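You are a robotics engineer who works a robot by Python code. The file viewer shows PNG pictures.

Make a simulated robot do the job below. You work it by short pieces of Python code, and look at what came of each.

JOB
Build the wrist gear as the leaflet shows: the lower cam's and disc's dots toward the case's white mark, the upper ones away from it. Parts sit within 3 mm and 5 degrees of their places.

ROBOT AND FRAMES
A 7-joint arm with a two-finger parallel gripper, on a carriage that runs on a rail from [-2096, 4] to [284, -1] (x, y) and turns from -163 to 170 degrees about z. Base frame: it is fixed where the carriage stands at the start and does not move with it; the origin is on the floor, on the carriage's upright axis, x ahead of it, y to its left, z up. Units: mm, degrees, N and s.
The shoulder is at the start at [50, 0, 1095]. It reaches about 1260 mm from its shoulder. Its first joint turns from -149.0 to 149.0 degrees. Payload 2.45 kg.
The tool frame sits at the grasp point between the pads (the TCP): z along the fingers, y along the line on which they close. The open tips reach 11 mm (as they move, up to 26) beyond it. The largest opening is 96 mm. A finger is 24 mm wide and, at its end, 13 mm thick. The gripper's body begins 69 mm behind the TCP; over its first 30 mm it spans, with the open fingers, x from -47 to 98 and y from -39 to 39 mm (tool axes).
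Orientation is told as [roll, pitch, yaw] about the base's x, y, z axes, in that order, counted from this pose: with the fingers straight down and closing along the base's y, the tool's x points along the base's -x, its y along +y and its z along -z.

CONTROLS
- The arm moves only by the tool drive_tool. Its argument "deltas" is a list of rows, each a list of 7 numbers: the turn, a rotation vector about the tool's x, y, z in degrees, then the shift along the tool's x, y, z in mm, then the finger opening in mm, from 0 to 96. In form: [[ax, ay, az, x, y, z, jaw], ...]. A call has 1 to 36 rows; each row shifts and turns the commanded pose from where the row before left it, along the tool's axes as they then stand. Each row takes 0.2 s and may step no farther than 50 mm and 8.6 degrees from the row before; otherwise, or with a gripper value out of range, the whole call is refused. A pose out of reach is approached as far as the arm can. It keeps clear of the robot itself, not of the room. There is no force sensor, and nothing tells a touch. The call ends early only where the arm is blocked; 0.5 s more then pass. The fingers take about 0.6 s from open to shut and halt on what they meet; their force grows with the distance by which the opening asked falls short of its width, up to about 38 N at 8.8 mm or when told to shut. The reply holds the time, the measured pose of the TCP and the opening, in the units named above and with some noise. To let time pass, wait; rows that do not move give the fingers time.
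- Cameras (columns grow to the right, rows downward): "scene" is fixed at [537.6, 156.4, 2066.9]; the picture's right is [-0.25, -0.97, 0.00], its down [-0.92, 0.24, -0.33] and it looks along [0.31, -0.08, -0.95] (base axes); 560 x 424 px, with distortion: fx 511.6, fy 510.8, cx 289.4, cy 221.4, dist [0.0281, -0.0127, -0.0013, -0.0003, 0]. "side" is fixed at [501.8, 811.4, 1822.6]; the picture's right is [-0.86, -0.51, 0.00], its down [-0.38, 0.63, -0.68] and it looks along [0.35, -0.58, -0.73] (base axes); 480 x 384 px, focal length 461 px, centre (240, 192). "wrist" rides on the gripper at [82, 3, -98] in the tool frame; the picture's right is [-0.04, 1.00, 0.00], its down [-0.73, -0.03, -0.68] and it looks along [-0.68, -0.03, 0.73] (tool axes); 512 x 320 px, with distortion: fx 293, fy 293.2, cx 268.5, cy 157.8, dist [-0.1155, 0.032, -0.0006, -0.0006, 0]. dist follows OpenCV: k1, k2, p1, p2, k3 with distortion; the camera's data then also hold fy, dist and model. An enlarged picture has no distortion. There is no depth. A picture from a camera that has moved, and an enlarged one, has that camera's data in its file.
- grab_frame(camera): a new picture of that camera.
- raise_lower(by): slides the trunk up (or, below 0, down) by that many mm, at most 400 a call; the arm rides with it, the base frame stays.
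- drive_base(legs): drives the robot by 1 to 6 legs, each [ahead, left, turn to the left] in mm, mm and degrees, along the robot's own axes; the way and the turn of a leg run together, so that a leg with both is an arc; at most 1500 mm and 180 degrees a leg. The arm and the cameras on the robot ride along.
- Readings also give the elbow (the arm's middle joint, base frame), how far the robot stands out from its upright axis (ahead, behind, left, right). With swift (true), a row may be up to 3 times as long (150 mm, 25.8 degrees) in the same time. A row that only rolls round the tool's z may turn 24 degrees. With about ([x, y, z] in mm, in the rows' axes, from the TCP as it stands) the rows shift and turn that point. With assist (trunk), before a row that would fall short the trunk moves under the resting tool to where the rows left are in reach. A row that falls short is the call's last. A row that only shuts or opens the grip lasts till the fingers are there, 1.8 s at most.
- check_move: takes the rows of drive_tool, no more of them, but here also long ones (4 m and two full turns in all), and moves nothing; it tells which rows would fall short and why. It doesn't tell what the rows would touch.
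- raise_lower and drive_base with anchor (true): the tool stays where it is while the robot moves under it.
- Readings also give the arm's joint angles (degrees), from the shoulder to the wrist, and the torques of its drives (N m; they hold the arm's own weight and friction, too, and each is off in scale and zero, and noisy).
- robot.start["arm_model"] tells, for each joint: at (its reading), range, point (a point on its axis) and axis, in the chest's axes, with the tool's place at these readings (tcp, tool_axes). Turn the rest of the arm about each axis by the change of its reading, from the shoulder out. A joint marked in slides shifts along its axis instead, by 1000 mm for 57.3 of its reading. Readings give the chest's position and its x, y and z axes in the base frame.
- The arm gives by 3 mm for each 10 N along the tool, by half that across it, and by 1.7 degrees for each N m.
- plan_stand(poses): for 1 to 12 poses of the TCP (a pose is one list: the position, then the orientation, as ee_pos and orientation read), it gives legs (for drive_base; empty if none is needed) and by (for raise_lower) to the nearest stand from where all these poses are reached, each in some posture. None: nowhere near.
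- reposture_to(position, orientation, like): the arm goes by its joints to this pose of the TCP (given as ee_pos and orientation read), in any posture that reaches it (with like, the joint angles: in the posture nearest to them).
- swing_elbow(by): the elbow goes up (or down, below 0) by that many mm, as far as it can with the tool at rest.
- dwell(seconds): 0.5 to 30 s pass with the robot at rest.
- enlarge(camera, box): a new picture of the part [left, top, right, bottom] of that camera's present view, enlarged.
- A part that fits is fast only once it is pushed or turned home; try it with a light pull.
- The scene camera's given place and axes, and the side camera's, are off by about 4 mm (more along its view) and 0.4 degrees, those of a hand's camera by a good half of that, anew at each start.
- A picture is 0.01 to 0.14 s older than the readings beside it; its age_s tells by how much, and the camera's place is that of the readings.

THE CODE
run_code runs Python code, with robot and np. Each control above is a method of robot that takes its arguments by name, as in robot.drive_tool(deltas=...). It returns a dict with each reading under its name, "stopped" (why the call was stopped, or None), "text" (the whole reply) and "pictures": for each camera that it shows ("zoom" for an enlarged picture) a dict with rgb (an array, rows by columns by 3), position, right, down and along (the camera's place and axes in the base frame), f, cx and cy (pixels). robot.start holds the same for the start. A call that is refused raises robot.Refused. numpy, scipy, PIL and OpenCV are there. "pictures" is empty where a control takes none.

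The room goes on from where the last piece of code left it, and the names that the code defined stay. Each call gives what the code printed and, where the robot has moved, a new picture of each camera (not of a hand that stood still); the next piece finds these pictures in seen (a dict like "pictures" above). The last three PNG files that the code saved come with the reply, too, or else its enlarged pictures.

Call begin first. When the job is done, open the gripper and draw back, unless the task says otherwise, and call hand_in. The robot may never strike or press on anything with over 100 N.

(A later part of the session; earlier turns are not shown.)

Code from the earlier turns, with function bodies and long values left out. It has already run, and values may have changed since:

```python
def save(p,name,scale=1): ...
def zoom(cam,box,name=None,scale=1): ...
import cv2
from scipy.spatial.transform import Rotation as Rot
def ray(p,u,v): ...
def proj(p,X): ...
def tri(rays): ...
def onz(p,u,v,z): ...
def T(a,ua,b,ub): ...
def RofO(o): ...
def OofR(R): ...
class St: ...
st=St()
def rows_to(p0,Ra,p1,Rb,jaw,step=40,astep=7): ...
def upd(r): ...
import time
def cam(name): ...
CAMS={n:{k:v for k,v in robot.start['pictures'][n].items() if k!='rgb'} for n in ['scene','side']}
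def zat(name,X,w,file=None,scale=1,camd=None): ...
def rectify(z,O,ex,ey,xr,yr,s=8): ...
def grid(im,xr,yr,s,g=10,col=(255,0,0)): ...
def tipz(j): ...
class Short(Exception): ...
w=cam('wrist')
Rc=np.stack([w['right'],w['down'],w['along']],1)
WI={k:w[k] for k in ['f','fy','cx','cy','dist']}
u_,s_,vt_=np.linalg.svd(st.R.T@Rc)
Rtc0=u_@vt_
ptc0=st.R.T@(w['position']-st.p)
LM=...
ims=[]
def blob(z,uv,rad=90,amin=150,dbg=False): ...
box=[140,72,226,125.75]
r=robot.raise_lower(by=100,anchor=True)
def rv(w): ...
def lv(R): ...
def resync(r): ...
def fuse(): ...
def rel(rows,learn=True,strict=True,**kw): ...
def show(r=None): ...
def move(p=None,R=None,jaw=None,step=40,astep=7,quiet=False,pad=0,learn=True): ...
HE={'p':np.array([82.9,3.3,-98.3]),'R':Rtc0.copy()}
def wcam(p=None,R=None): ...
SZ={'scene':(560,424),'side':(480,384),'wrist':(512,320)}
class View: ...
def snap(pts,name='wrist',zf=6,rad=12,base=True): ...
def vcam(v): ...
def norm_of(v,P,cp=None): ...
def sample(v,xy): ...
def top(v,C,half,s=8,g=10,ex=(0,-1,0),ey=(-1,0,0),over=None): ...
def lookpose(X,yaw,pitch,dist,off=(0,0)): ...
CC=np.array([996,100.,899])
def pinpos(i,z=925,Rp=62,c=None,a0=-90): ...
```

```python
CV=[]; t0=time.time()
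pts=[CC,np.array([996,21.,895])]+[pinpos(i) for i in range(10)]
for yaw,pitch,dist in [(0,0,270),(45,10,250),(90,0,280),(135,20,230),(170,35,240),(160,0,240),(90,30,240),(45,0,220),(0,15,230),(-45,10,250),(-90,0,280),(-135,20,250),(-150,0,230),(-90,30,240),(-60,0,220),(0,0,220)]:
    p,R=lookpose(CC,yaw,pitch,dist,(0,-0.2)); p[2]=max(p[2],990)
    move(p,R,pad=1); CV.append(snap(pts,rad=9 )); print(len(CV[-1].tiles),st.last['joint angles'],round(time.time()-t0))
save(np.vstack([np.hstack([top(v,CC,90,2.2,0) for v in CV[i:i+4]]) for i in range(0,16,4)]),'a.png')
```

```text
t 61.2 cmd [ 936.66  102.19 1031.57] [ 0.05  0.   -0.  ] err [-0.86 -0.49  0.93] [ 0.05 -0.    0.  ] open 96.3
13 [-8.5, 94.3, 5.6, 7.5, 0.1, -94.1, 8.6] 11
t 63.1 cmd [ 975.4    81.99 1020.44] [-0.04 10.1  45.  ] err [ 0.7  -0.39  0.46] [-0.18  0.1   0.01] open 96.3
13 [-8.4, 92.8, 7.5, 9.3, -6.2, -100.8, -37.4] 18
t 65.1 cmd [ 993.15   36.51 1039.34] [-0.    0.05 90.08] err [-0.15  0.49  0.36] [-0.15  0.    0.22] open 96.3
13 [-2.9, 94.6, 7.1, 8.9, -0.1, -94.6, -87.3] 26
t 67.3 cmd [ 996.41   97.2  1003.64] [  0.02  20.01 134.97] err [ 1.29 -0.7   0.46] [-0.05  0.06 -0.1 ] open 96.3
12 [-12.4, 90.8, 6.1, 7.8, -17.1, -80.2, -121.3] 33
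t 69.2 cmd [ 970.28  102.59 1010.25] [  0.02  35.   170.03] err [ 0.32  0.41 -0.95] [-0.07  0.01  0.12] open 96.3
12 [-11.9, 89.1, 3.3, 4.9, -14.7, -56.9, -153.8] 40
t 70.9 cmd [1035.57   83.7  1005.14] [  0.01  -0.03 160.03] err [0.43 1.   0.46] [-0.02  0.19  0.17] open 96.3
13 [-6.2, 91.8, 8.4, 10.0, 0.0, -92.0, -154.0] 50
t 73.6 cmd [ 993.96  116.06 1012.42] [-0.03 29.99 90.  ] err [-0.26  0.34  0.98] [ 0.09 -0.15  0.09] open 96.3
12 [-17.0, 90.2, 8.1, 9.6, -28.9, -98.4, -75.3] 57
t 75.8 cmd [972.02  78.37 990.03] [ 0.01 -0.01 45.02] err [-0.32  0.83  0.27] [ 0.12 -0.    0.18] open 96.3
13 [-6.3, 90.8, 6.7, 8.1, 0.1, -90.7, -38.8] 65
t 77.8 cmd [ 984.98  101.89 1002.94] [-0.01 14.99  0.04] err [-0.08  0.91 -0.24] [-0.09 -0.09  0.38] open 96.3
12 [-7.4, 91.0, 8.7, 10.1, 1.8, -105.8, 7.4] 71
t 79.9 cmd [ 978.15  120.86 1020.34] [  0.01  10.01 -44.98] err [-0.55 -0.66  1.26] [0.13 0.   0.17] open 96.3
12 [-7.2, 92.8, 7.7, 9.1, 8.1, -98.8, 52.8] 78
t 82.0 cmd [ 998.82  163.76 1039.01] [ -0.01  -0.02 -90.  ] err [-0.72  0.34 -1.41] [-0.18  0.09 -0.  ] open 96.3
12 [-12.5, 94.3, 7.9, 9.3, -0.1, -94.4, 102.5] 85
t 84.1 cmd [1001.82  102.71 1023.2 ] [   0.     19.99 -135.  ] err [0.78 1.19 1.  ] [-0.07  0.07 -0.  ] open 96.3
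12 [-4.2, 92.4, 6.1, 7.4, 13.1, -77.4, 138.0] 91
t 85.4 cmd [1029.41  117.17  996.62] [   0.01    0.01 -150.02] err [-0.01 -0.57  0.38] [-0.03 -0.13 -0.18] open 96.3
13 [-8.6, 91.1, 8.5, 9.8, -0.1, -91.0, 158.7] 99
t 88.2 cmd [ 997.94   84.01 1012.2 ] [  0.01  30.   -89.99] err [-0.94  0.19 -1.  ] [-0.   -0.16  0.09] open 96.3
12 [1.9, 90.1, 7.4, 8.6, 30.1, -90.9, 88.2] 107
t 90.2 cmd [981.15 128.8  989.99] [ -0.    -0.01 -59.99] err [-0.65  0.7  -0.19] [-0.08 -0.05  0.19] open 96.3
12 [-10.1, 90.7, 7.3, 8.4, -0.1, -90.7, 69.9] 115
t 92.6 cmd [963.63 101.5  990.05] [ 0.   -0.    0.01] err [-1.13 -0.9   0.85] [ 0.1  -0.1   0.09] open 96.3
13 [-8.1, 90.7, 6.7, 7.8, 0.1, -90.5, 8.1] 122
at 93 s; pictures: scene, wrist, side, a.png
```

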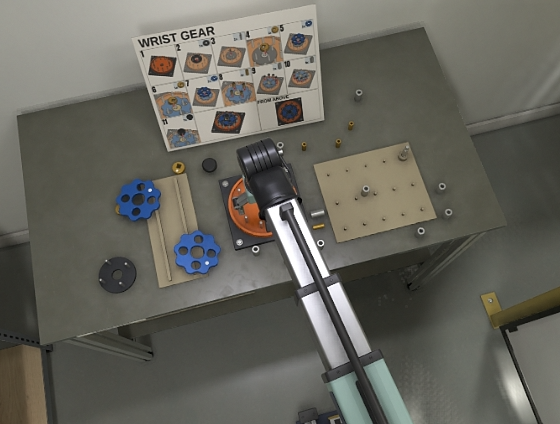

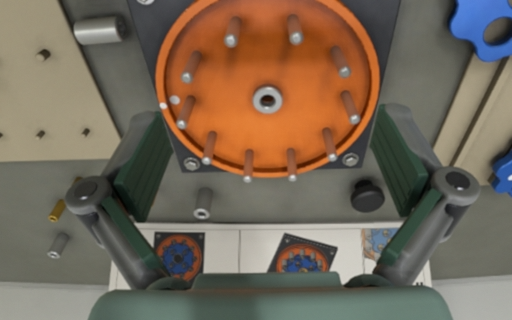

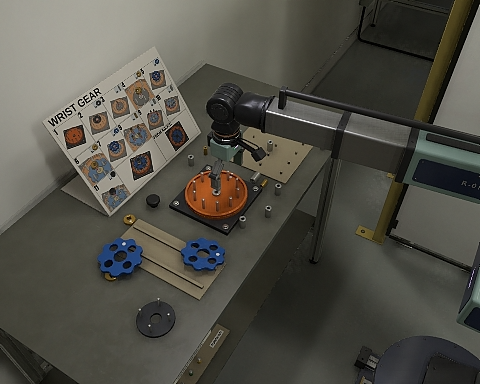

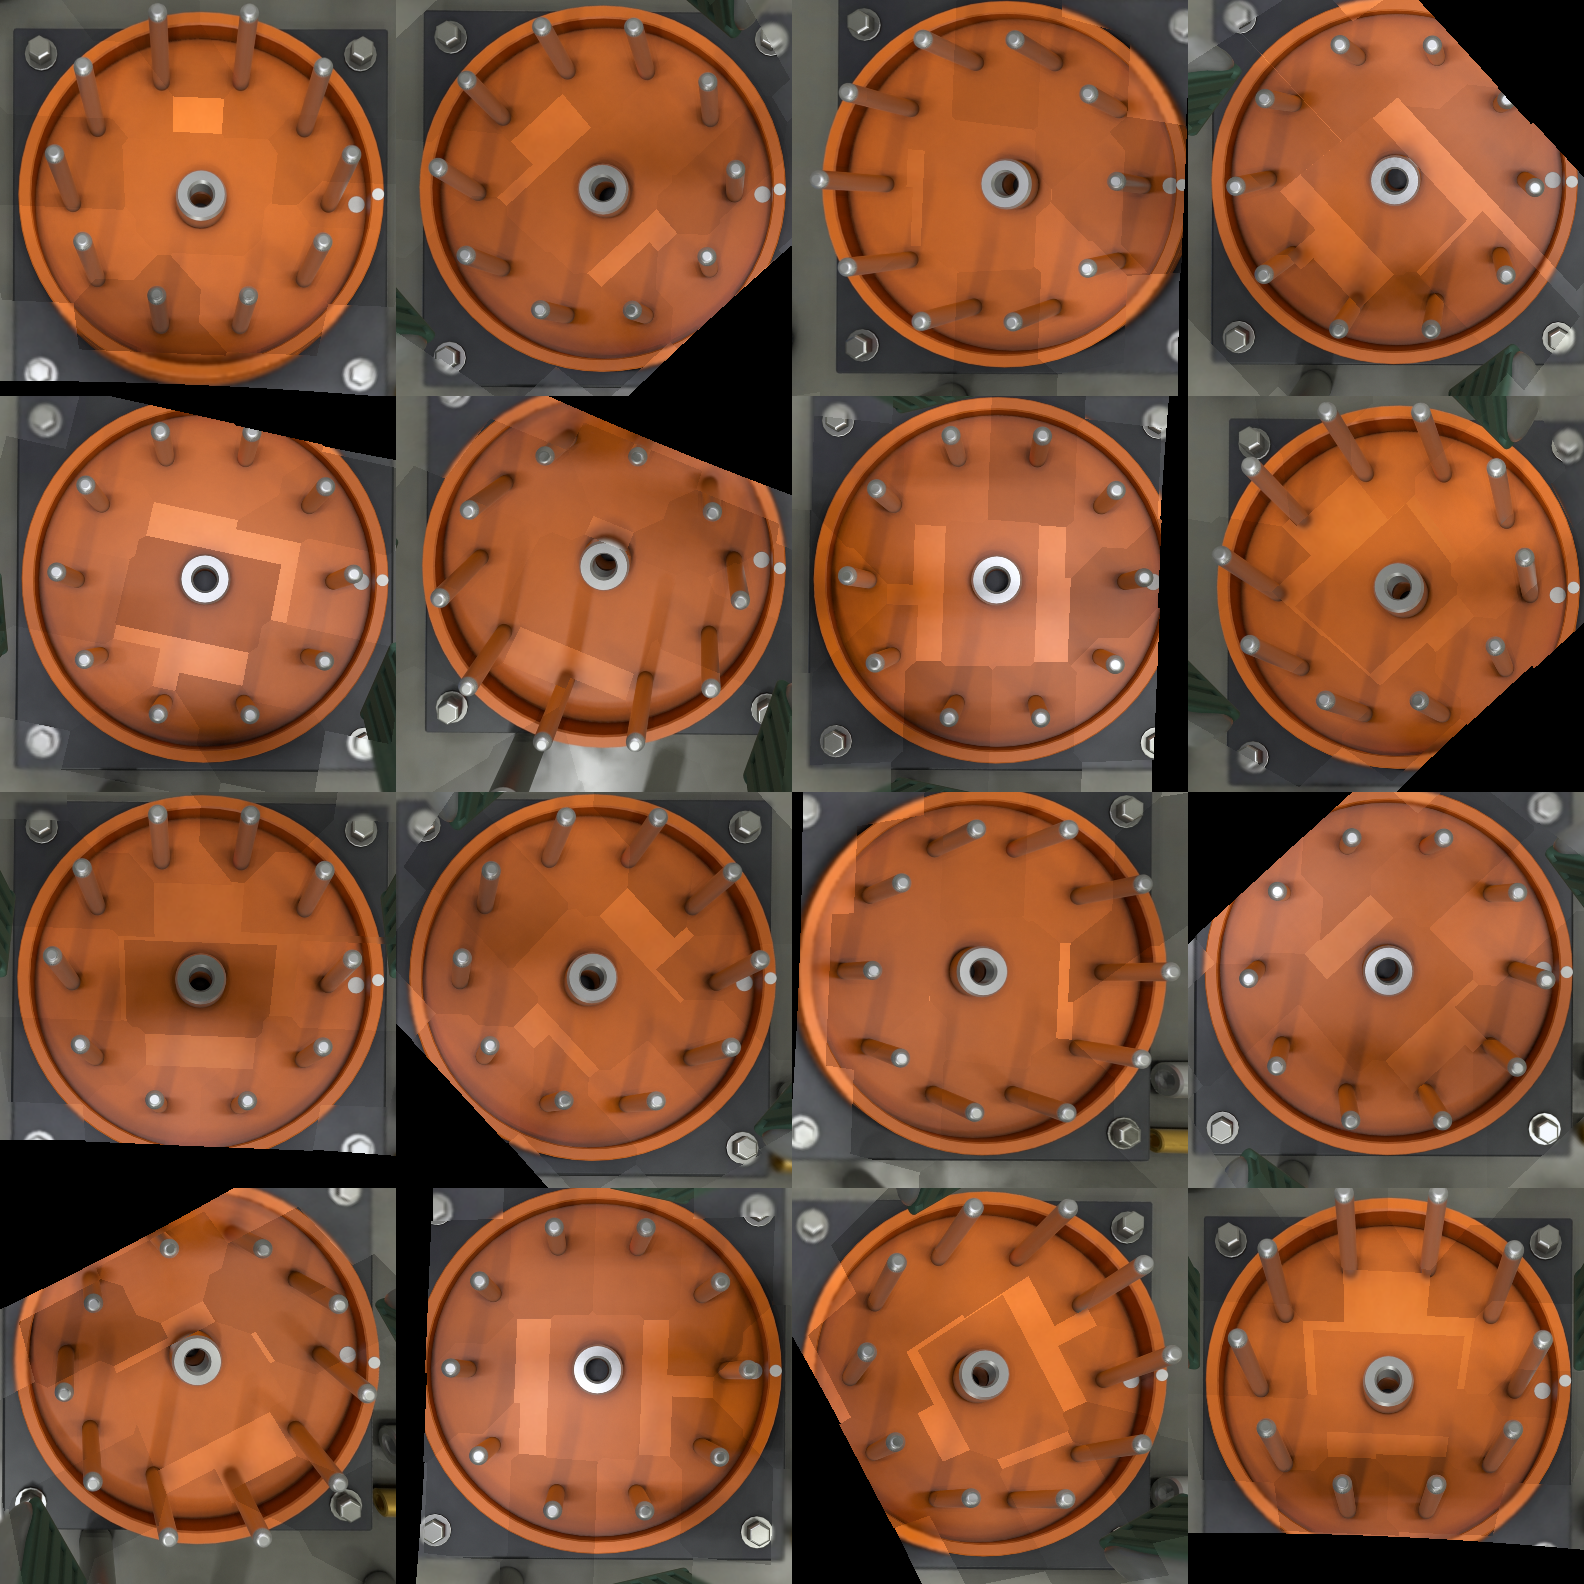

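```python
from scipy.optimize import least_squares
from scipy import ndimage as ndi
for v in CV: v.p=v.h[0].copy(); v.R=v.h[1].copy()
def grey_blob(v,C,half,s=6,amin=10,amax=1e9):
    im=top(v,C,half,s,0).astype(np.float32); mx=im.max(2); mn=im.min(2)
    m=((mx-mn)<0.25*mx)&(mx>70); m=ndi.binary_fill_holes(ndi.binary_opening(m,iterations=1))
    lab,n=ndi.label(m); best=None
    for i in range(1,n+1):
        ys,xs=np.nonzero(lab==i); A=len(xs)/s/s
        if A<amin or A>amax or xs.min()==0 or ys.min()==0 or xs.max()==m.shape[1]-1 or ys.max()==m.shape[0]-1: continue
        a,b=xs.mean()/s-half,ys.mean()/s-half
        if best is None or np.hypot(a,b)<best[0]: best=(np.hypot(a,b),np.array(C)+np.array([-b,-a,0]),A)
    return best
def nray(v,xy):
    o,Rc=vcam(v); d=Rc@np.array([xy[0],xy[1],1.]); return o,d/np.linalg.norm(d)
obs=[]
for v in CV:
    b=grey_blob(v,[1001,99,903],25,amin=250); obs.append(norm_of(v,b[1])[0]); 
X,e=tri([nray(v,o) for v,o in zip(CV,obs)]); print(X,np.round(e,1))
CC=X.copy()
save(np.vstack([np.hstack([top(v,CC,16,12,5) for v in CV[i:i+4]]) for i in range(0,16,4)]),'a.png')
save(np.vstack([np.hstack([top(v,pinpos(k,CC[2]+26),10,12,5) for k in [0,2,4,5,7,9]]) for v in CV[0:16:3]]),'b.png')
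```

```text
[1003.57   98.21  889.81] [0.2 0.7 0.5 0.6 0.7 0.7 1.  0.5 0.5 0.5 1.  0.4 0.2 0.1 0.5 0.8]
at 93 s; pictures: a.png, b.png
```

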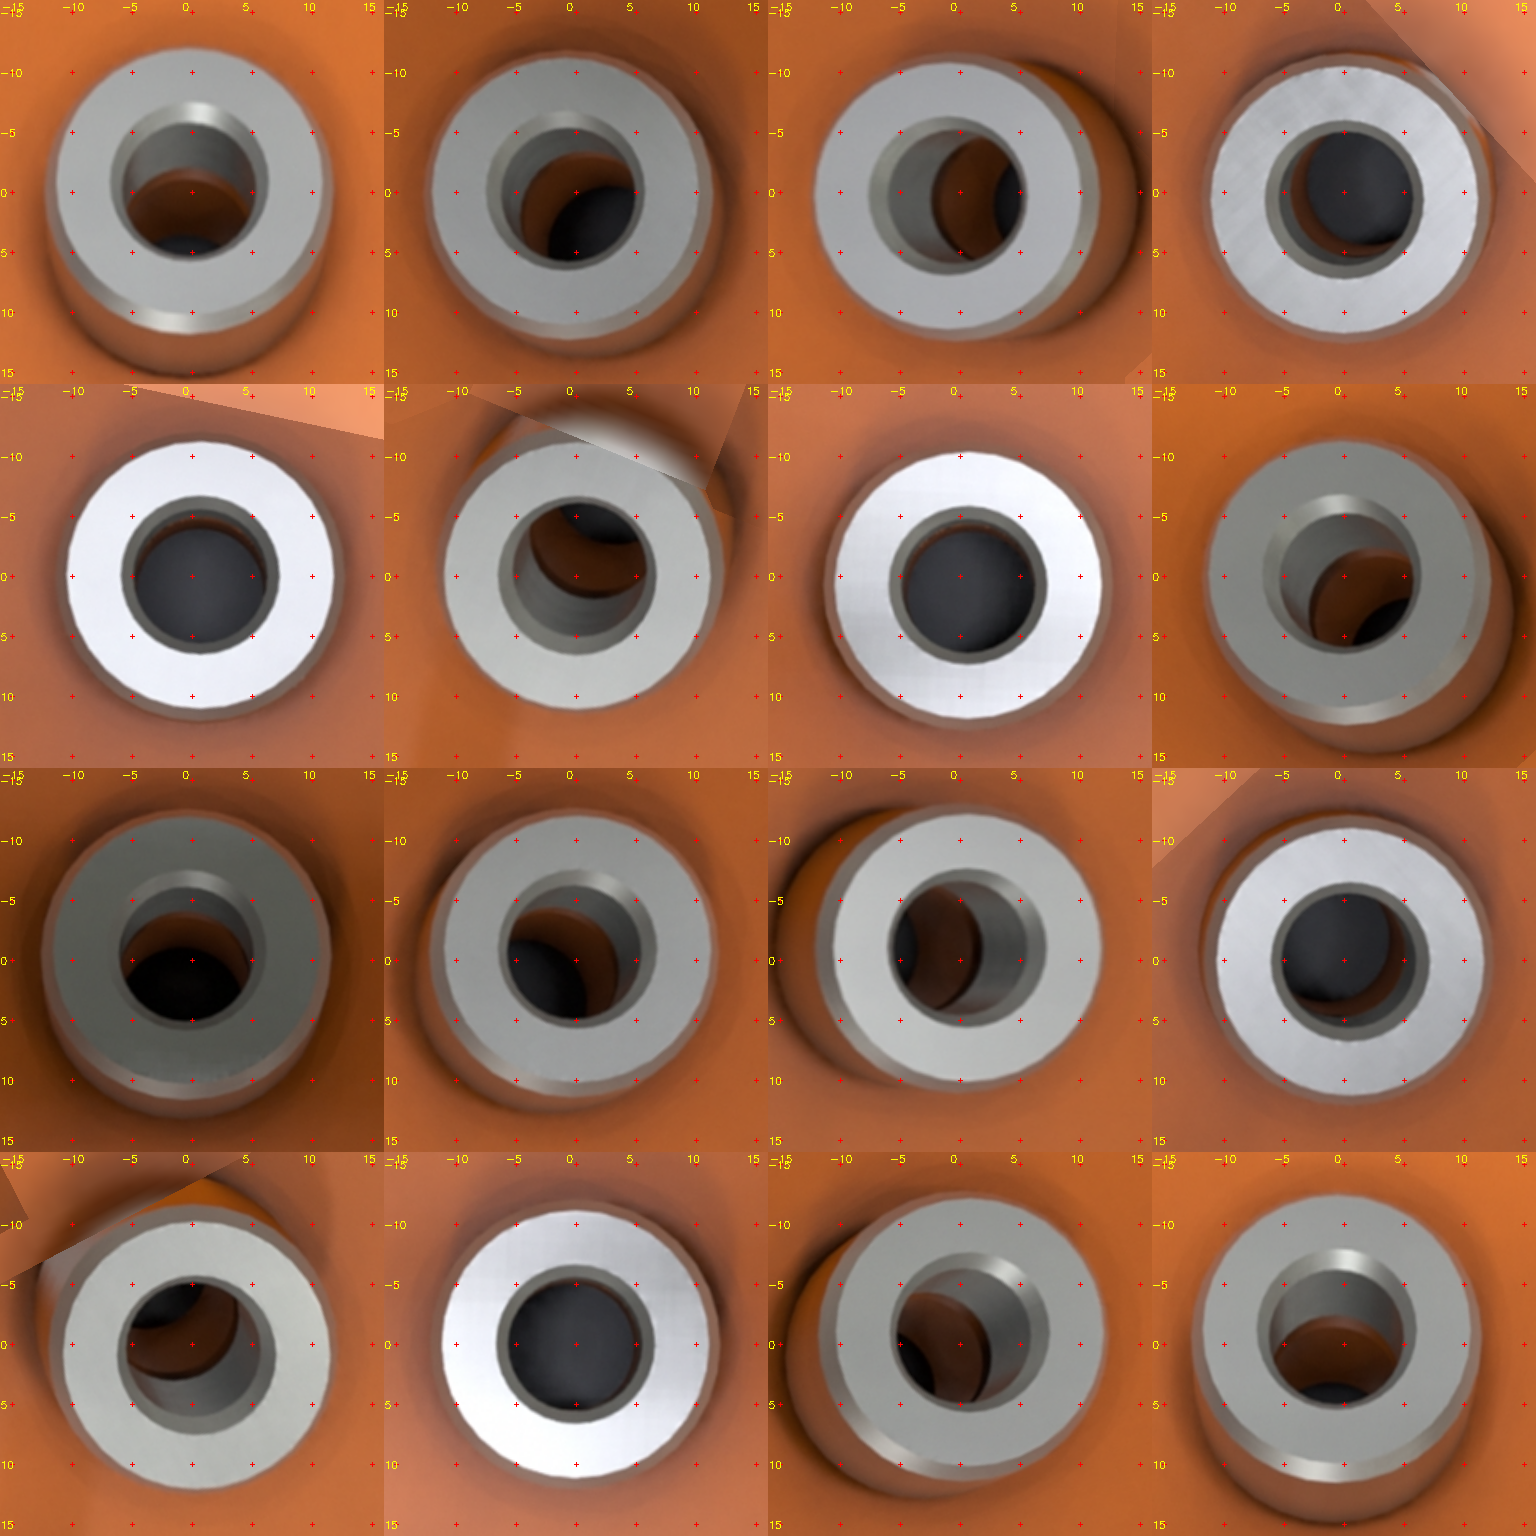

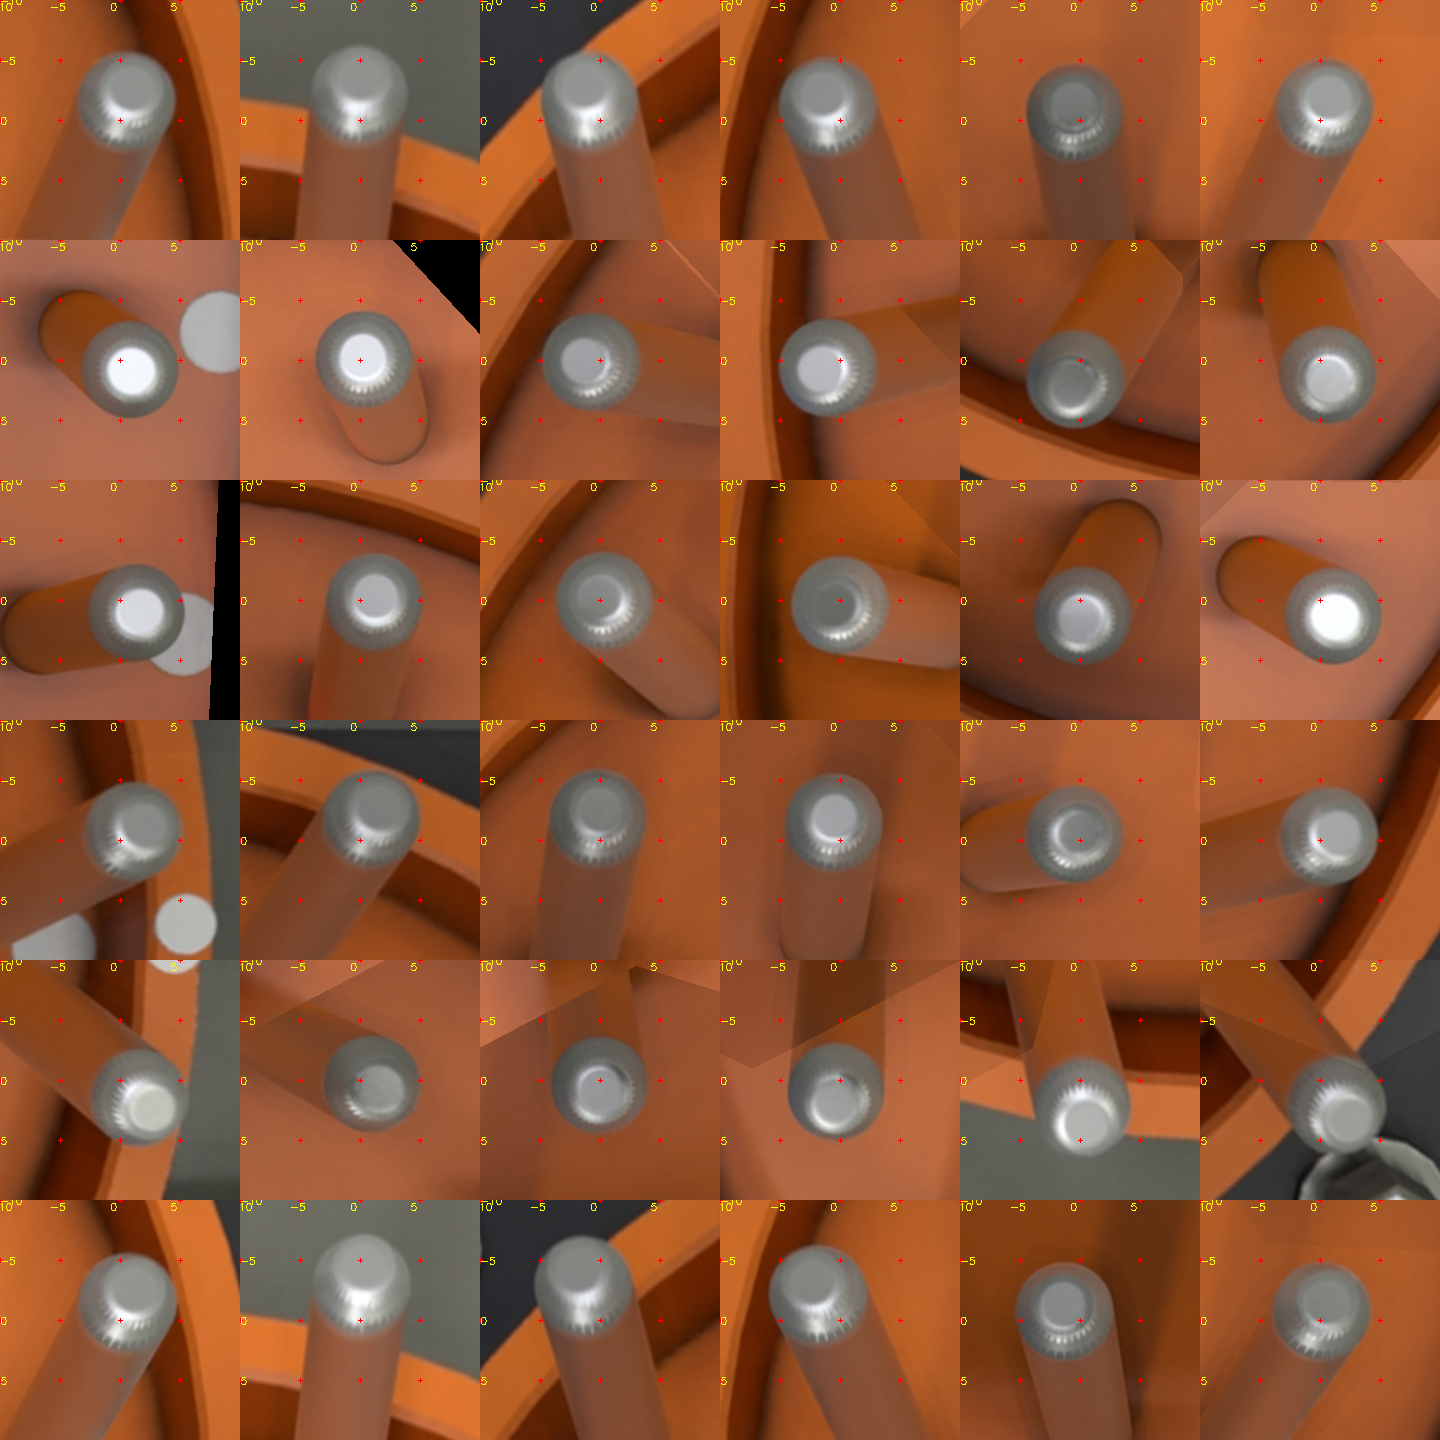

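```python
def feat(c,kind):
    if kind=='lum': return np.log(c.mean(-1)+8)
    if kind=='grey': return -(c[...,0]-c[...,2])/(c.sum(-1)/3+8)
    if kind=='blue': return (c[...,2]-c[...,0])/(c.sum(-1)/3+8)
    if kind=='gold': return (c[...,0]+c[...,1]-2*c[...,2])/(c.sum(-1)/3+8)/2
def edges(v,P,D,kind='lum',pol=1,w=1.5,sig=0.15,ds=0.05):
    """pol=+1: feature falls along D; 0: either; kind 'col': colour gradient"""
    t=np.arange(-w,w+1e-6,ds); Q=P[:,None,:]+t[None,:,None]*D[:,None,:]
    c=sample(v,norm_of(v,Q.reshape(-1,3))).reshape(len(P),len(t),3); bad=np.isnan(c).any((1,2)); c=np.nan_to_num(c)
    if kind=='col': g=np.linalg.norm(ndi.gaussian_filter1d(np.log(c+8),sig/ds,axis=1,order=1,mode='nearest'),axis=2)/ds
    else:
        g=-ndi.gaussian_filter1d(feat(c,kind),sig/ds,axis=1,order=1,mode='nearest')/ds; g=np.abs(g) if pol==0 else g*pol
    i=g[:,1:-1].argmax(1)+1; k=np.arange(len(P)); a,b,cc=g[k,i-1],g[k,i],g[k,i+1]
    off=np.clip(0.5*(a-cc)/(a-2*b+cc-1e-9),-1,1); ok=(~bad)&(i>1)&(i<len(t)-2)&(b>0.03)
    return (P+(t[i]+off*ds)[:,None]*D),b,ok
def circ(C,r,n=72,ex=(1,0,0),ey=(0,1,0),arc=(0,360)):
    a=np.radians(np.linspace(arc[0],arc[1],n,endpoint=False)); D=np.cos(a)[:,None]*np.array(ex,float)+np.sin(a)[:,None]*np.array(ey,float)
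    return np.array(C,float)+r*D,D
def fitcirc(v,C,rings,ws=(2.,1.,0.5),freer=True,ex=(1,0,0),ey=(0,1,0),arc=(0,360),n=72):
    """rings: list of (r,kind,pol). returns centre on the plane, scale, rms, inlier share"""
    C=np.array(C,float); ex=np.array(ex,float); ey=np.array(ey,float); s=1.
    for w in ws:
        E=[];RR=[];N=0
        for rg in rings:
            r,kind,pol=rg[:3]; P,D=circ(C,r*s,n,ex,ey,rg[3] if len(rg)>3 else arc); Q,b,ok=edges(v,P,D,kind,pol,min(w,r*.8)); E.append(Q[ok]); RR.append(np.full(ok.sum(),r)); N+=len(P)
        E=np.vstack(E); RR=np.hstack(RR)
        if len(E)<10: return C,s,9,0
        e2=np.stack([(E-C)@ex,(E-C)@ey],1)
        f=lambda x: np.linalg.norm(e2-x[:2],axis=1)-RR*(x[2] if freer else 1)
        x=np.array([0,0,s])
        for sc in (w/3,0.08): x=least_squares(f,x,loss='cauchy',f_scale=sc).x
        C=C+x[0]*ex+x[1]*ey; s=x[2] if freer else 1.
    res=f(x); inl=np.abs(res)<0.2
    return C,s,float(np.sqrt(np.mean(res[inl]**2))) if inl.any() else 9,inl.sum()/N
def case_obs(v,G):
    O=[]
    C,s,e,q=fitcirc(v,G['c'],[(11,'lum',1),(6.5,'lum',-1)])
    if q>.55 and abs(s-1)<.04: O.append(('boss',norm_of(v,C)[0],s,q))
    for i in range(10):
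        X=pinpos(i,G['zp'],G['Rp'],G['c'],G['a0']); b=grey_blob(v,X,9,amin=30,amax=75)
        C,s,e,q=fitcirc(v,b[1] if b else X,[(4,'grey',1)],ws=(1.,.6,.5))
        if q>.6 and abs(s-1)<.08: O.append((i,norm_of(v,C)[0],s,q))
    for nm,r in (('rim',2.5),('floor',3.5)):
        C,s,e,q=fitcirc(v,G[nm],[(r,'grey',1)],ws=(2,1.5,.6,.5))
        if q>.7 and abs(s-1)<.1: O.append((nm,norm_of(v,C)[0],s,q))
    return O
G=dict(c=CC+[0,0,1],zp=CC[2]+28,Rp=62.,a0=-90.,rim=CC+[0,-82.5,1.5],floor=CC+[0,-75,-6])
OB=[case_obs(v,G) for v in CV]
for O in OB: print([(o[0],round(o[2],2)) for o in O])
def gpt(G,k): return G['c'] if k=='boss' else (G[k] if isinstance(k,str) else pinpos(k,G['zp'],G['Rp'],G['c'],G['a0']))
def BA(CV,OB,G,HE):
    n=len(CV)
    def un(x):
        g=dict(c=x[0:3],zp=x[3],Rp=x[4],a0=x[5],rim=x[6:9],floor=x[9:12]); he=dict(p=x[12:15],R=HE['R']@rv(x[15:18])); return g,he,x[18:].reshape(n,6)
    def f(x):
        g,he,d=un(x); res=[]
        for v,O,dd in zip(CV,OB,d):
            R=rv(dd[3:])@v.R; p=v.p+dd[:3]; cp=(p+R@he['p'],R@he['R'])
            P=np.array([gpt(g,o[0]) for o in O]); res.append(((norm_of(v,P,cp)-np.array([o[1] for o in O]))/0.0003).ravel())
            res.append(dd[:3]/0.4); res.append((lv(R@v.R.T)*.6+lv(R@v.mR.T)*.4)/0.1)
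        return np.hstack(res)
    x=np.hstack([G['c'],G['zp'],G['Rp'],G['a0'],G['rim'],G['floor'],HE['p'],np.zeros(3+6*n)])
    s=least_squares(f,x,loss='soft_l1',f_scale=2); g,he,d=un(s.x); sd=np.sqrt(np.diag(np.linalg.inv(s.jac.T@s.jac)))
    print('rms',np.sqrt(np.mean(s.fun**2)),'sd',sd[:18]); return g,he,d
g,he,d=BA(CV,OB,G,HE); print(g,he['p'],lv(Rtc0.T@he['R'])); print(d)
```

```text
[('boss', np.float64(1.01)), (0, np.float64(1.03)), (1, np.float64(1.01)), (2, np.float64(1.02)), (3, np.float64(1.02)), (4, np.float64(1.01)), (5, np.float64(1.02)), (6, np.float64(1.0)), (7, np.float64(1.0)), (8, np.float64(1.01)), (9, np.float64(1.01))]
[(0, np.float64(1.01)), (1, np.float64(1.01)), (2, np.float64(1.01)), (3, np.float64(1.0)), (4, np.float64(1.0)), (5, np.float64(1.02)), (6, np.float64(1.02)), (7, np.float64(1.0)), (8, np.float64(1.0)), (9, np.float64(1.0))]
[('boss', np.float64(1.01)), (0, np.float64(1.0)), (1, np.float64(1.0)), (2, np.float64(1.01)), (3, np.float64(1.02)), (5, np.float64(1.01)), (6, np.float64(1.07)), (7, np.float64(1.03)), (8, np.float64(1.0)), (9, np.float64(1.0))]
[('boss', np.float64(1.01)), (0, np.float64(0.99)), (2, np.float64(1.0)), (3, np.float64(1.0)), (4, np.float64(1.01)), (5, np.float64(1.02)), (6, np.float64(1.03)), (7, np.float64(1.02)), (8, np.float64(1.01)), (9, np.float64(1.0))]
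[('boss', np.float64(1.01)), (1, np.float64(1.0)), (2, np.float64(1.0)), (3, np.float64(1.01)), (4, np.float64(1.0)), (5, np.float64(1.0)), (6, np.float64(1.0)), (7, np.float64(1.01)), (8, np.float64(1.01)), (9, np.float64(1.0))]
[('boss', np.float64(1.0)), (0, np.float64(1.0)), (1, np.float64(1.0)), (2, np.float64(1.0)), (3, np.float64(1.0)), (4, np.float64(1.01)), (5, np.float64(1.01)), (6, np.float64(1.02)), (7, np.float64(1.02)), (8, np.float64(0.96)), (9, np.float64(1.01))]
[('boss', np.float64(1.01)), (1, np.float64(1.0)), (2, np.float64(1.0)), (3, np.float64(1.0)), (4, np.float64(1.01)), (5, np.float64(1.02)), (6, np.float64(1.01)), (7, np.float64(1.01)), (8, np.float64(1.0)), (9, np.float64(0.99))]
[(0, np.float64(1.0)), (1, np.float64(1.02)), (2, np.float64(1.01)), (3, np.float64(1.01)), (5, np.float64(1.01)), (6, np.float64(1.02)), (7, np.float64(1.0)), (8, np.float64(1.0)), (9, np.float64(1.0))]
[(0, np.float64(1.02)), (1, np.float64(1.02)), (2, np.float64(1.02)), (3, np.float64(1.02)), (4, np.float64(1.02)), (5, np.float64(1.01)), (6, np.float64(1.01)), (7, np.float64(1.0)), (8, np.float64(1.0)), (9, np.float64(1.01))]
[('boss', np.float64(1.01)), (0, np.float64(1.02)), (1, np.float64(1.01)), (2, np.float64(1.01)), (3, np.float64(1.02)), (4, np.float64(1.01)), (5, np.float64(1.01)), (6, np.float64(1.0)), (7, np.float64(1.0)), (8, np.float64(1.01)), (9, np.float64(1.02))]
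[('boss', np.float64(1.01)), (0, np.float64(1.01)), (2, np.float64(1.02)), (3, np.float64(1.01)), (4, np.float64(1.01)), (5, np.float64(1.01)), (6, np.float64(1.0)), (7, np.float64(1.01)), (8, np.float64(1.02)), (9, np.float64(1.03))]
[('boss', np.float64(1.01)), (0, np.float64(1.02)), (1, np.float64(1.01)), (2, np.float64(1.0)), (3, np.float64(1.0)), (4, np.float64(1.0)), (5, np.float64(1.0)), (6, np.float64(1.01)), (7, np.float64(1.01)), (8, np.float64(1.02)), (9, np.float64(1.03))]
[('boss', np.float64(1.01)), (0, np.float64(1.0)), (1, np.float64(1.02)), (2, np.float64(1.0)), (3, np.float64(1.01)), (4, np.float64(1.0)), (5, np.float64(1.0)), (6, np.float64(1.02)), (7, np.float64(1.01)), (8, np.float64(1.01)), (9, np.float64(1.03))]
[('boss', np.float64(1.01)), (1, np.float64(1.02)), (2, np.float64(1.01)), (3, np.float64(1.0)), (4, np.float64(1.0)), (5, np.float64(1.0)), (6, np.float64(1.0)), (7, np.float64(1.0)), (8, np.float64(1.01)), (9, np.float64(1.02))]
[('boss', np.float64(1.01)), (1, np.float64(0.93)), (2, np.float64(0.98)), (3, np.float64(1.02)), (4, np.float64(1.01)), (5, np.float64(1.01)), (6, np.float64(1.01)), (7, np.float64(1.01)), (8, np.float64(1.01)), (9, np.float64(1.01))]
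[('boss', np.float64(1.01)), (0, np.float64(1.02)), (1, np.float64(0.94)), (2, np.float64(1.02)), (3, np.float64(1.03)), (4, np.float64(1.02)), (5, np.float64(1.03)), (6, np.float64(1.01)), (7, np.float64(1.02)), (8, np.float64(1.02)), (9, np.float64(1.01))]
Traceback (most recent call last):
  File "code19", line 66, in <module>
    g,he,d=BA(CV,OB,G,HE); print(g,he['p'],lv(Rtc0.T@he['R'])); print(d)
           ~~^^^^^^^^^^^^
  File "code19", line 64, in BA
    s=least_squares(f,x,loss='soft_l1',f_scale=2); g,he,d=un(s.x); sd=np.sqrt(np.diag(np.linalg.inv(s.jac.T@s.jac)))
                                                                                      ~~~~~~~~~~~~~^^^^^^^^^^^^^^^
numpy.linalg.LinAlgError: Singular matrix
at 93 s; pictures: none, as the robot has not moved
```

```python
def case_obs(v,G):
    O=[]
    C,s,e,q=fitcirc(v,G['c'],[(11,'lum',1),(6.5,'lum',-1)])
    if q>.45 and abs(s-1)<.03: O.append(('boss',norm_of(v,C)[0],s,q))
    for i in range(10):
        X=pinpos(i,G['zp'],G['Rp'],G['c'],G['a0']); b=grey_blob(v,X,9,amin=30,amax=75)
        C,s,e,q=fitcirc(v,b[1] if b else X,[(4,'grey',1)],ws=(1.,.6,.5))
        if q>.6 and abs(s-1)<.035: O.append((i,norm_of(v,C)[0],s,q))
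    for nm,r in (('rim',2.7),('floor',3.5)):
        b=grey_blob(v,G[nm],8,amin=.6*np.pi*r*r,amax=1.4*np.pi*r*r)
        C,s,e,q=fitcirc(v,b[1] if b else G[nm],[(r,'lum',1)],ws=(1,.6,.5))
        if q>.7 and abs(s-1)<.15: O.append((nm,norm_of(v,C)[0],s,q))
    return O
OB=[case_obs(v,G) for v in CV]
print([[(o[0],round(float(o[2]),2)) for o in O if o[0] in('rim','floor')] for O in OB])
save(np.hstack([top(v,G['rim'],15,10,5) for v in CV[0:16:4]]),'a.png')
if any(o[0]=='floor' for O in OB for o in O):
    g,he,d=BA(CV,OB,G,HE); print(g,he['p'],lv(Rtc0.T@he['R'])); print(d)
```

```text
[[('rim', 1.06), ('floor', 1.15)], [('rim', 1.05), ('floor', 1.13)], [('floor', 1.13)], [('rim', 1.03), ('floor', 1.11)], [('rim', 1.04)], [('rim', 1.04), ('floor', 1.12)], [], [('rim', 1.05), ('floor', 1.13)], [('rim', 1.05), ('floor', 1.14)], [('rim', 1.06), ('floor', 1.15)], [], [('rim', 1.04)], [('rim', 1.05), ('floor', 1.14)], [('rim', 1.06)], [('rim', 1.06)], [('rim', 1.05), ('floor', 1.15)]]
rms 0.4438521337249477 sd [0.12 0.11 0.55 0.56 0.39 0.14 0.25 0.54 0.55 0.23 0.49 0.56 0.81 0.27 1.41 0.03 0.08 0.12]
{'c': array([1003.62,   98.29,  891.47]), 'zp': np.float64(917.878299305597), 'Rp': np.float64(61.940653559829705), 'a0': np.float64(-90.17685613201321), 'rim': array([1003.33,   15.35,  891.62]), 'floor': array([1003.33,   22.86,  883.65])} [ 81.83   2.72 -97.7 ] [ 0.12  0.03 -0.08]
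[[-0.24  0.1   0.13  0.2  -0.12 -0.32]
 [ 0.07 -0.06  0.14 -0.02  0.03 -0.18]
 [-0.15 -0.01  0.2  -0.04 -0.03 -0.07]
 [ 0.27  0.05 -0.04 -0.08 -0.02 -0.19]
 [ 0.1   0.18  0.15  0.03  0.    0.01]
 [-0.27  0.02  0.53 -0.04  0.13  0.1 ]
 [ 0.17  0.53  0.49  0.05 -0.11  0.02]
 [-0.03  0.34  0.59  0.08  0.   -0.  ]
 [-0.25 -0.02 -0.34 -0.06 -0.02  0.3 ]
 [-0.2  -0.19  0.22  0.1  -0.    0.12]
 [-0.18 -0.55 -0.56 -0.05  0.12  0.02]
 [ 0.32  0.15 -0.3  -0.05 -0.01 -0.01]
 [ 0.34 -0.38  0.11 -0.01 -0.14 -0.07]
 [ 0.25 -0.12 -0.31  0.05 -0.13  0.04]
 [-0.1   0.23 -0.44 -0.1  -0.02  0.2 ]
 [-0.07 -0.27 -0.63  0.02 -0.08  0.07]]
at 93 s; pictures: a.png
```

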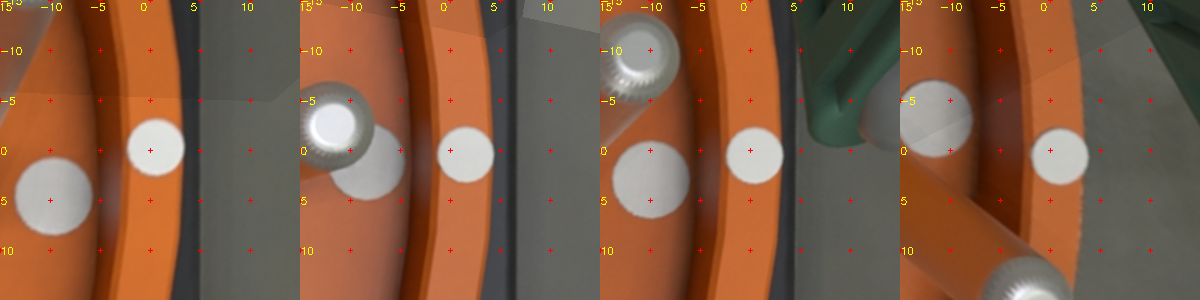

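```python
G=g; HE=he; CC=G['c'].copy()
OFF=np.array([7.5,-7.7,-7.5])
PV={}
def look(name,X,yaw,pitch,dist,rad,off=(0,-0.1),zmin=975):
    p,R=lookpose(X,yaw,pitch,dist,off); 
    if p[2]<zmin: p=p+(p+R@HE['p']-X)/((p+R@HE['p']-X)[2])*(zmin-p[2])
    move(p,R,pad=1,quiet=True); v=snap([X],rad=rad); PV.setdefault(name,[]).append(v); return v
Xc=np.array([912.8,482.7,878])+OFF; XB=np.array([915.7,287.9,889.4])+OFF; XA=np.array([1083.2,401.7,892.5])+OFF
Xcam=np.array([1149,292,880.])+OFF; Xk=np.array([1130.9,213.4,895.6])+OFF
move([950,300,1020],RofO([0,0,45]))
look('B',XB,90,35,230,62); look('B',XB,10,0,240,62)
look('car',Xc+[0,0,10],10,0,230,52); look('car',Xc+[0,0,10],90,35,230,52)
FV={n:snap([CC+[0,0,15]],n,rad=95) for n in ['scene','side']}
save(np.hstack([top(PV['B'][0],XB,65,6),top(PV['B'][1],XB,65,6)]),'a.png')
save(np.hstack([top(PV['car'][1],Xc,55,7),top(PV['car'][0],Xc,55,7)]),'b.png')
```

```text
t 94.5 cmd [ 950.03  299.96 1019.96] [-0. -0. 45.] err [ 0.37 -0.76 -0.56] [ 0.07 -0.07  0.  ] open 96.3
at 105 s; pictures: scene, wrist, side, a.png, b.png
```

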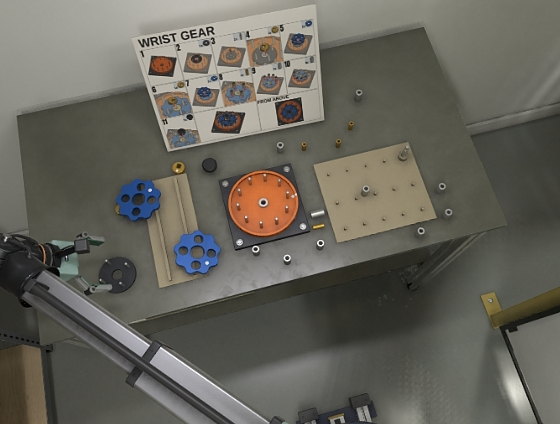

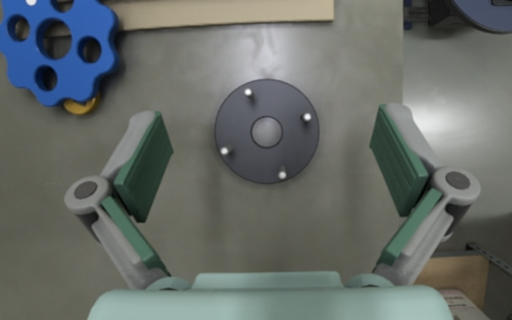

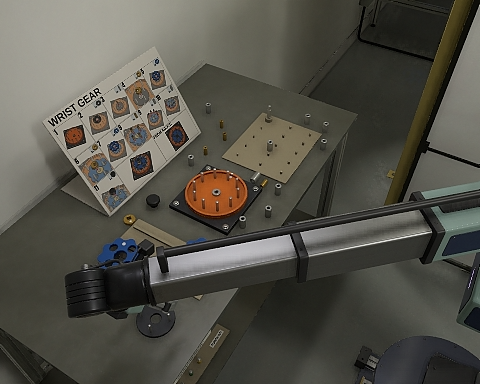

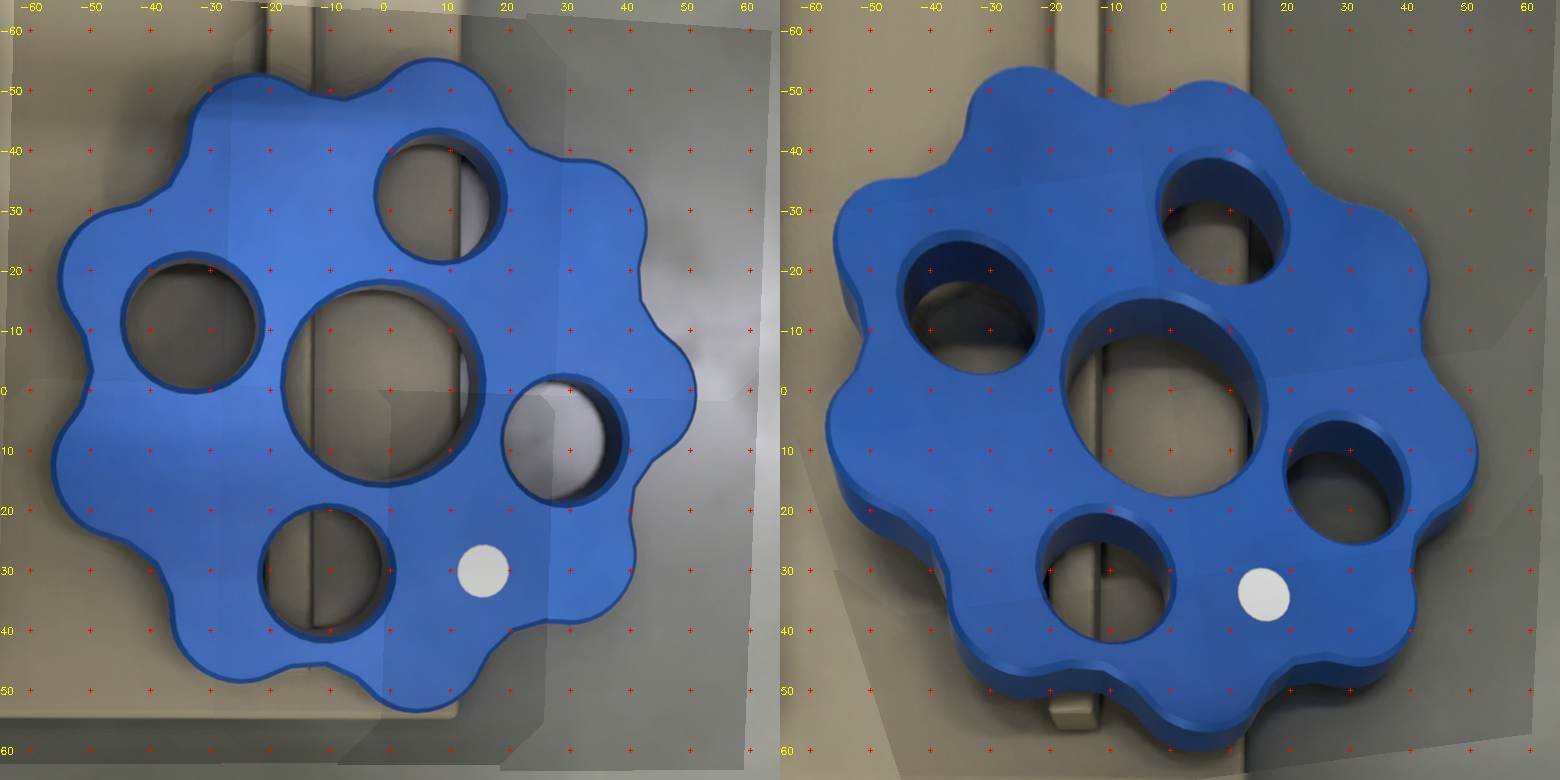

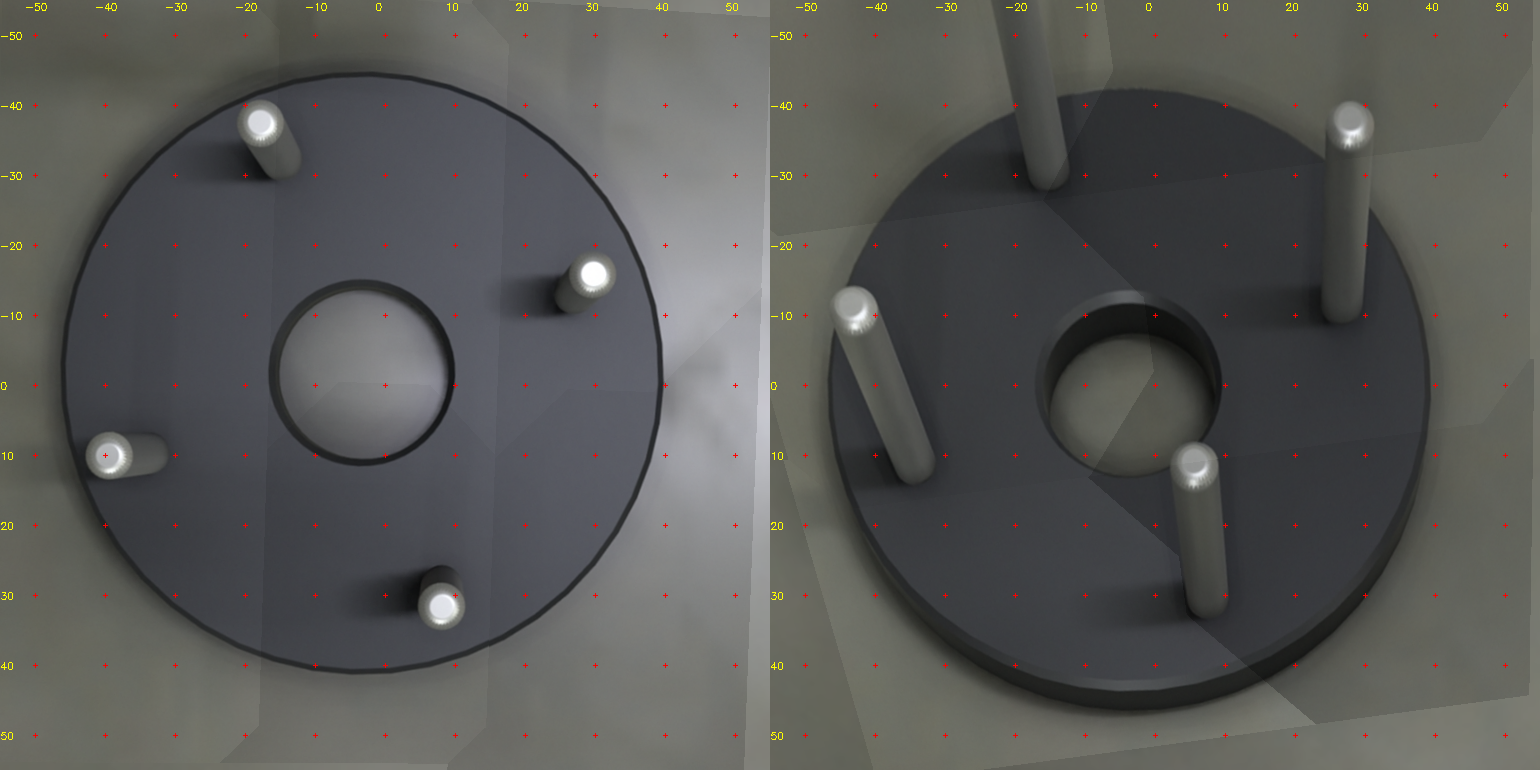

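```python
def tp(v,C,px,half,s,x0=0):
    """pixel of a top() picture -> ray"""
    X=np.array(C,float)+np.array([-(px[1]/s-half),-((px[0]-x0)/s-half),0]); o,_=vcam(v); d=X-o; return o,d/np.linalg.norm(d)
a=[(384,383),(441,196),(565,440),(327,573),(193,322),(483,571)]; b=[(1163,393),(1222,215),(1346,478),(1105,573),(970,302),(1264,594)]
Q=[]
for u,w in zip(a,b):
    X,e=tri([tp(PV['B'][0],XB,u,65,6),tp(PV['B'][1],XB,w,65,6,780)]); Q.append(X); print(X,e)
Q=np.array(Q)
def fitmodel(views,pose,model,par=None,free=(0,1,2,3,4,5),ws=(2,1,.5,.4),vs=0.0,verbose=True):
    """pose=(p,R); model(par)-> list of (P,D,kind,pol) in the object frame"""
    p,R=pose[0].copy(),pose[1].copy(); par=np.array([] if par is None else par,float); free=list(free); nf=len(free); npar=len(par)
    for w in ws:
        M=model(par); data=[]; N=0
        for v in views:
            o,_=vcam(v); idx=[];rays=[];k=0
            for P,D,kind,pol in M:
                Qe,b,ok=edges(v,P@R.T+p,D@R.T,kind,pol,w); idx.append(k+np.nonzero(ok)[0]); rays.append(Qe[ok]-o); k+=len(P)
            data.append((o,np.hstack(idx),np.vstack(rays))); N+=k
        def f(x):
            d=np.zeros(6); d[free]=x[:nf]; R2=rv(d[3:])@R; p2=p+d[:3]; M=model(x[nf:nf+npar]) if npar else model(par)
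            P=np.vstack([m[0] for m in M]); D=np.vstack([m[1] for m in M]); res=[]
            for j,(o,idx,ry) in enumerate(data):
                if vs: o=o+x[nf+npar+3*j:nf+npar+3*j+3]
                oo=(o-p2)@R2; rr=ry@R2; t=(P[idx,2]-oo[2])/rr[:,2]; res.append(np.sum((oo+rr*t[:,None]-P[idx])*D[idx],1))
            if vs: res.append(x[nf+npar:]/vs*0.05)
            return np.hstack(res)
        x=np.hstack([np.zeros(nf),par,np.zeros(3*len(views) if vs else 0)])
        for sc in (w/3,0.1): x=least_squares(f,x,loss='cauchy',f_scale=sc).x
        d=np.zeros(6); d[free]=x[:nf]; res=f(x); R=rv(d[3:])@R; p=p+d[:3]; par=x[nf:nf+npar]
    inl=np.abs(res)<.25
    if verbose: print('fit p',p,'rot',Rot.from_matrix(R).as_euler('xyz',degrees=True),'par',par,'rms %.3f inl %.2f'%(np.sqrt(np.mean(res[inl]**2)),inl.sum()/N))
    fitmodel.q=inl.sum()/N
    return (p,R),par
def disc_model(par):
    rc,rh,Rh,Rd,rd=par if len(par) else DP
    M=[(*circ([0,0,0],rc,60),'lum',0),(*circ([Rd,0,0],rd,24),'blue',-1)]
    for a in np.radians([45,135,225,315]): M.append((*circ([Rh*np.cos(a),Rh*np.sin(a),0],rh,40),'lum',-1))
    M[0]=(*M[0][:3],-1)
    return M
def pose_from(Q,c,xdir):
    n=np.linalg.svd(Q-Q.mean(0))[2][2]; n*=np.sign(n[2]); x=xdir-c; x-=n*(x@n); x/=np.linalg.norm(x); return c.copy(),np.stack([x,np.cross(n,x),n],1)
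poseB,DP=fitmodel(PV['B'],pose_from(Q,Q[0],Q[5]),disc_model,[17.2,11.5,32,36,4.4],vs=.4)
def overlay(v,pose,M,half,s,g=10,z=0):
    P=np.vstack([m[0] for m in M])@pose[1].T+pose[0]
    return top(v,pose[0]+pose[1][:,2]*z,half,s,g,ex=pose[1][:,0],ey=-pose[1][:,1],over=P)
save(np.hstack([overlay(v,poseB,disc_model(DP),62,7) for v in PV['B']]),'a.png')
```

```text
[924.42 281.45 879.61] [0.15986205278732935, 0.15986205278731447]
[956.24 271.73 877.61] [0.03812335101792576, 0.03812335101802359]
[914.75 250.29 872.66] [0.094579799614467, 0.09457979961449134]
[892.68 290.86 881.94] [0.16498833182544545, 0.16498833182534597]
[934.2  312.28 886.34] [0.03652546859300185, 0.03652546859299587]
[892.43 264.58 876.26] [0.05900369001893059, 0.059003690018960206]
fit p [ 917.51  271.9  1111.57] rot [ -11.16    5.42 -152.3 ] par [0.   0.   0.01 0.01 0.  ] rms 0.000 inl 0.01
at 105 s; pictures: a.png
```

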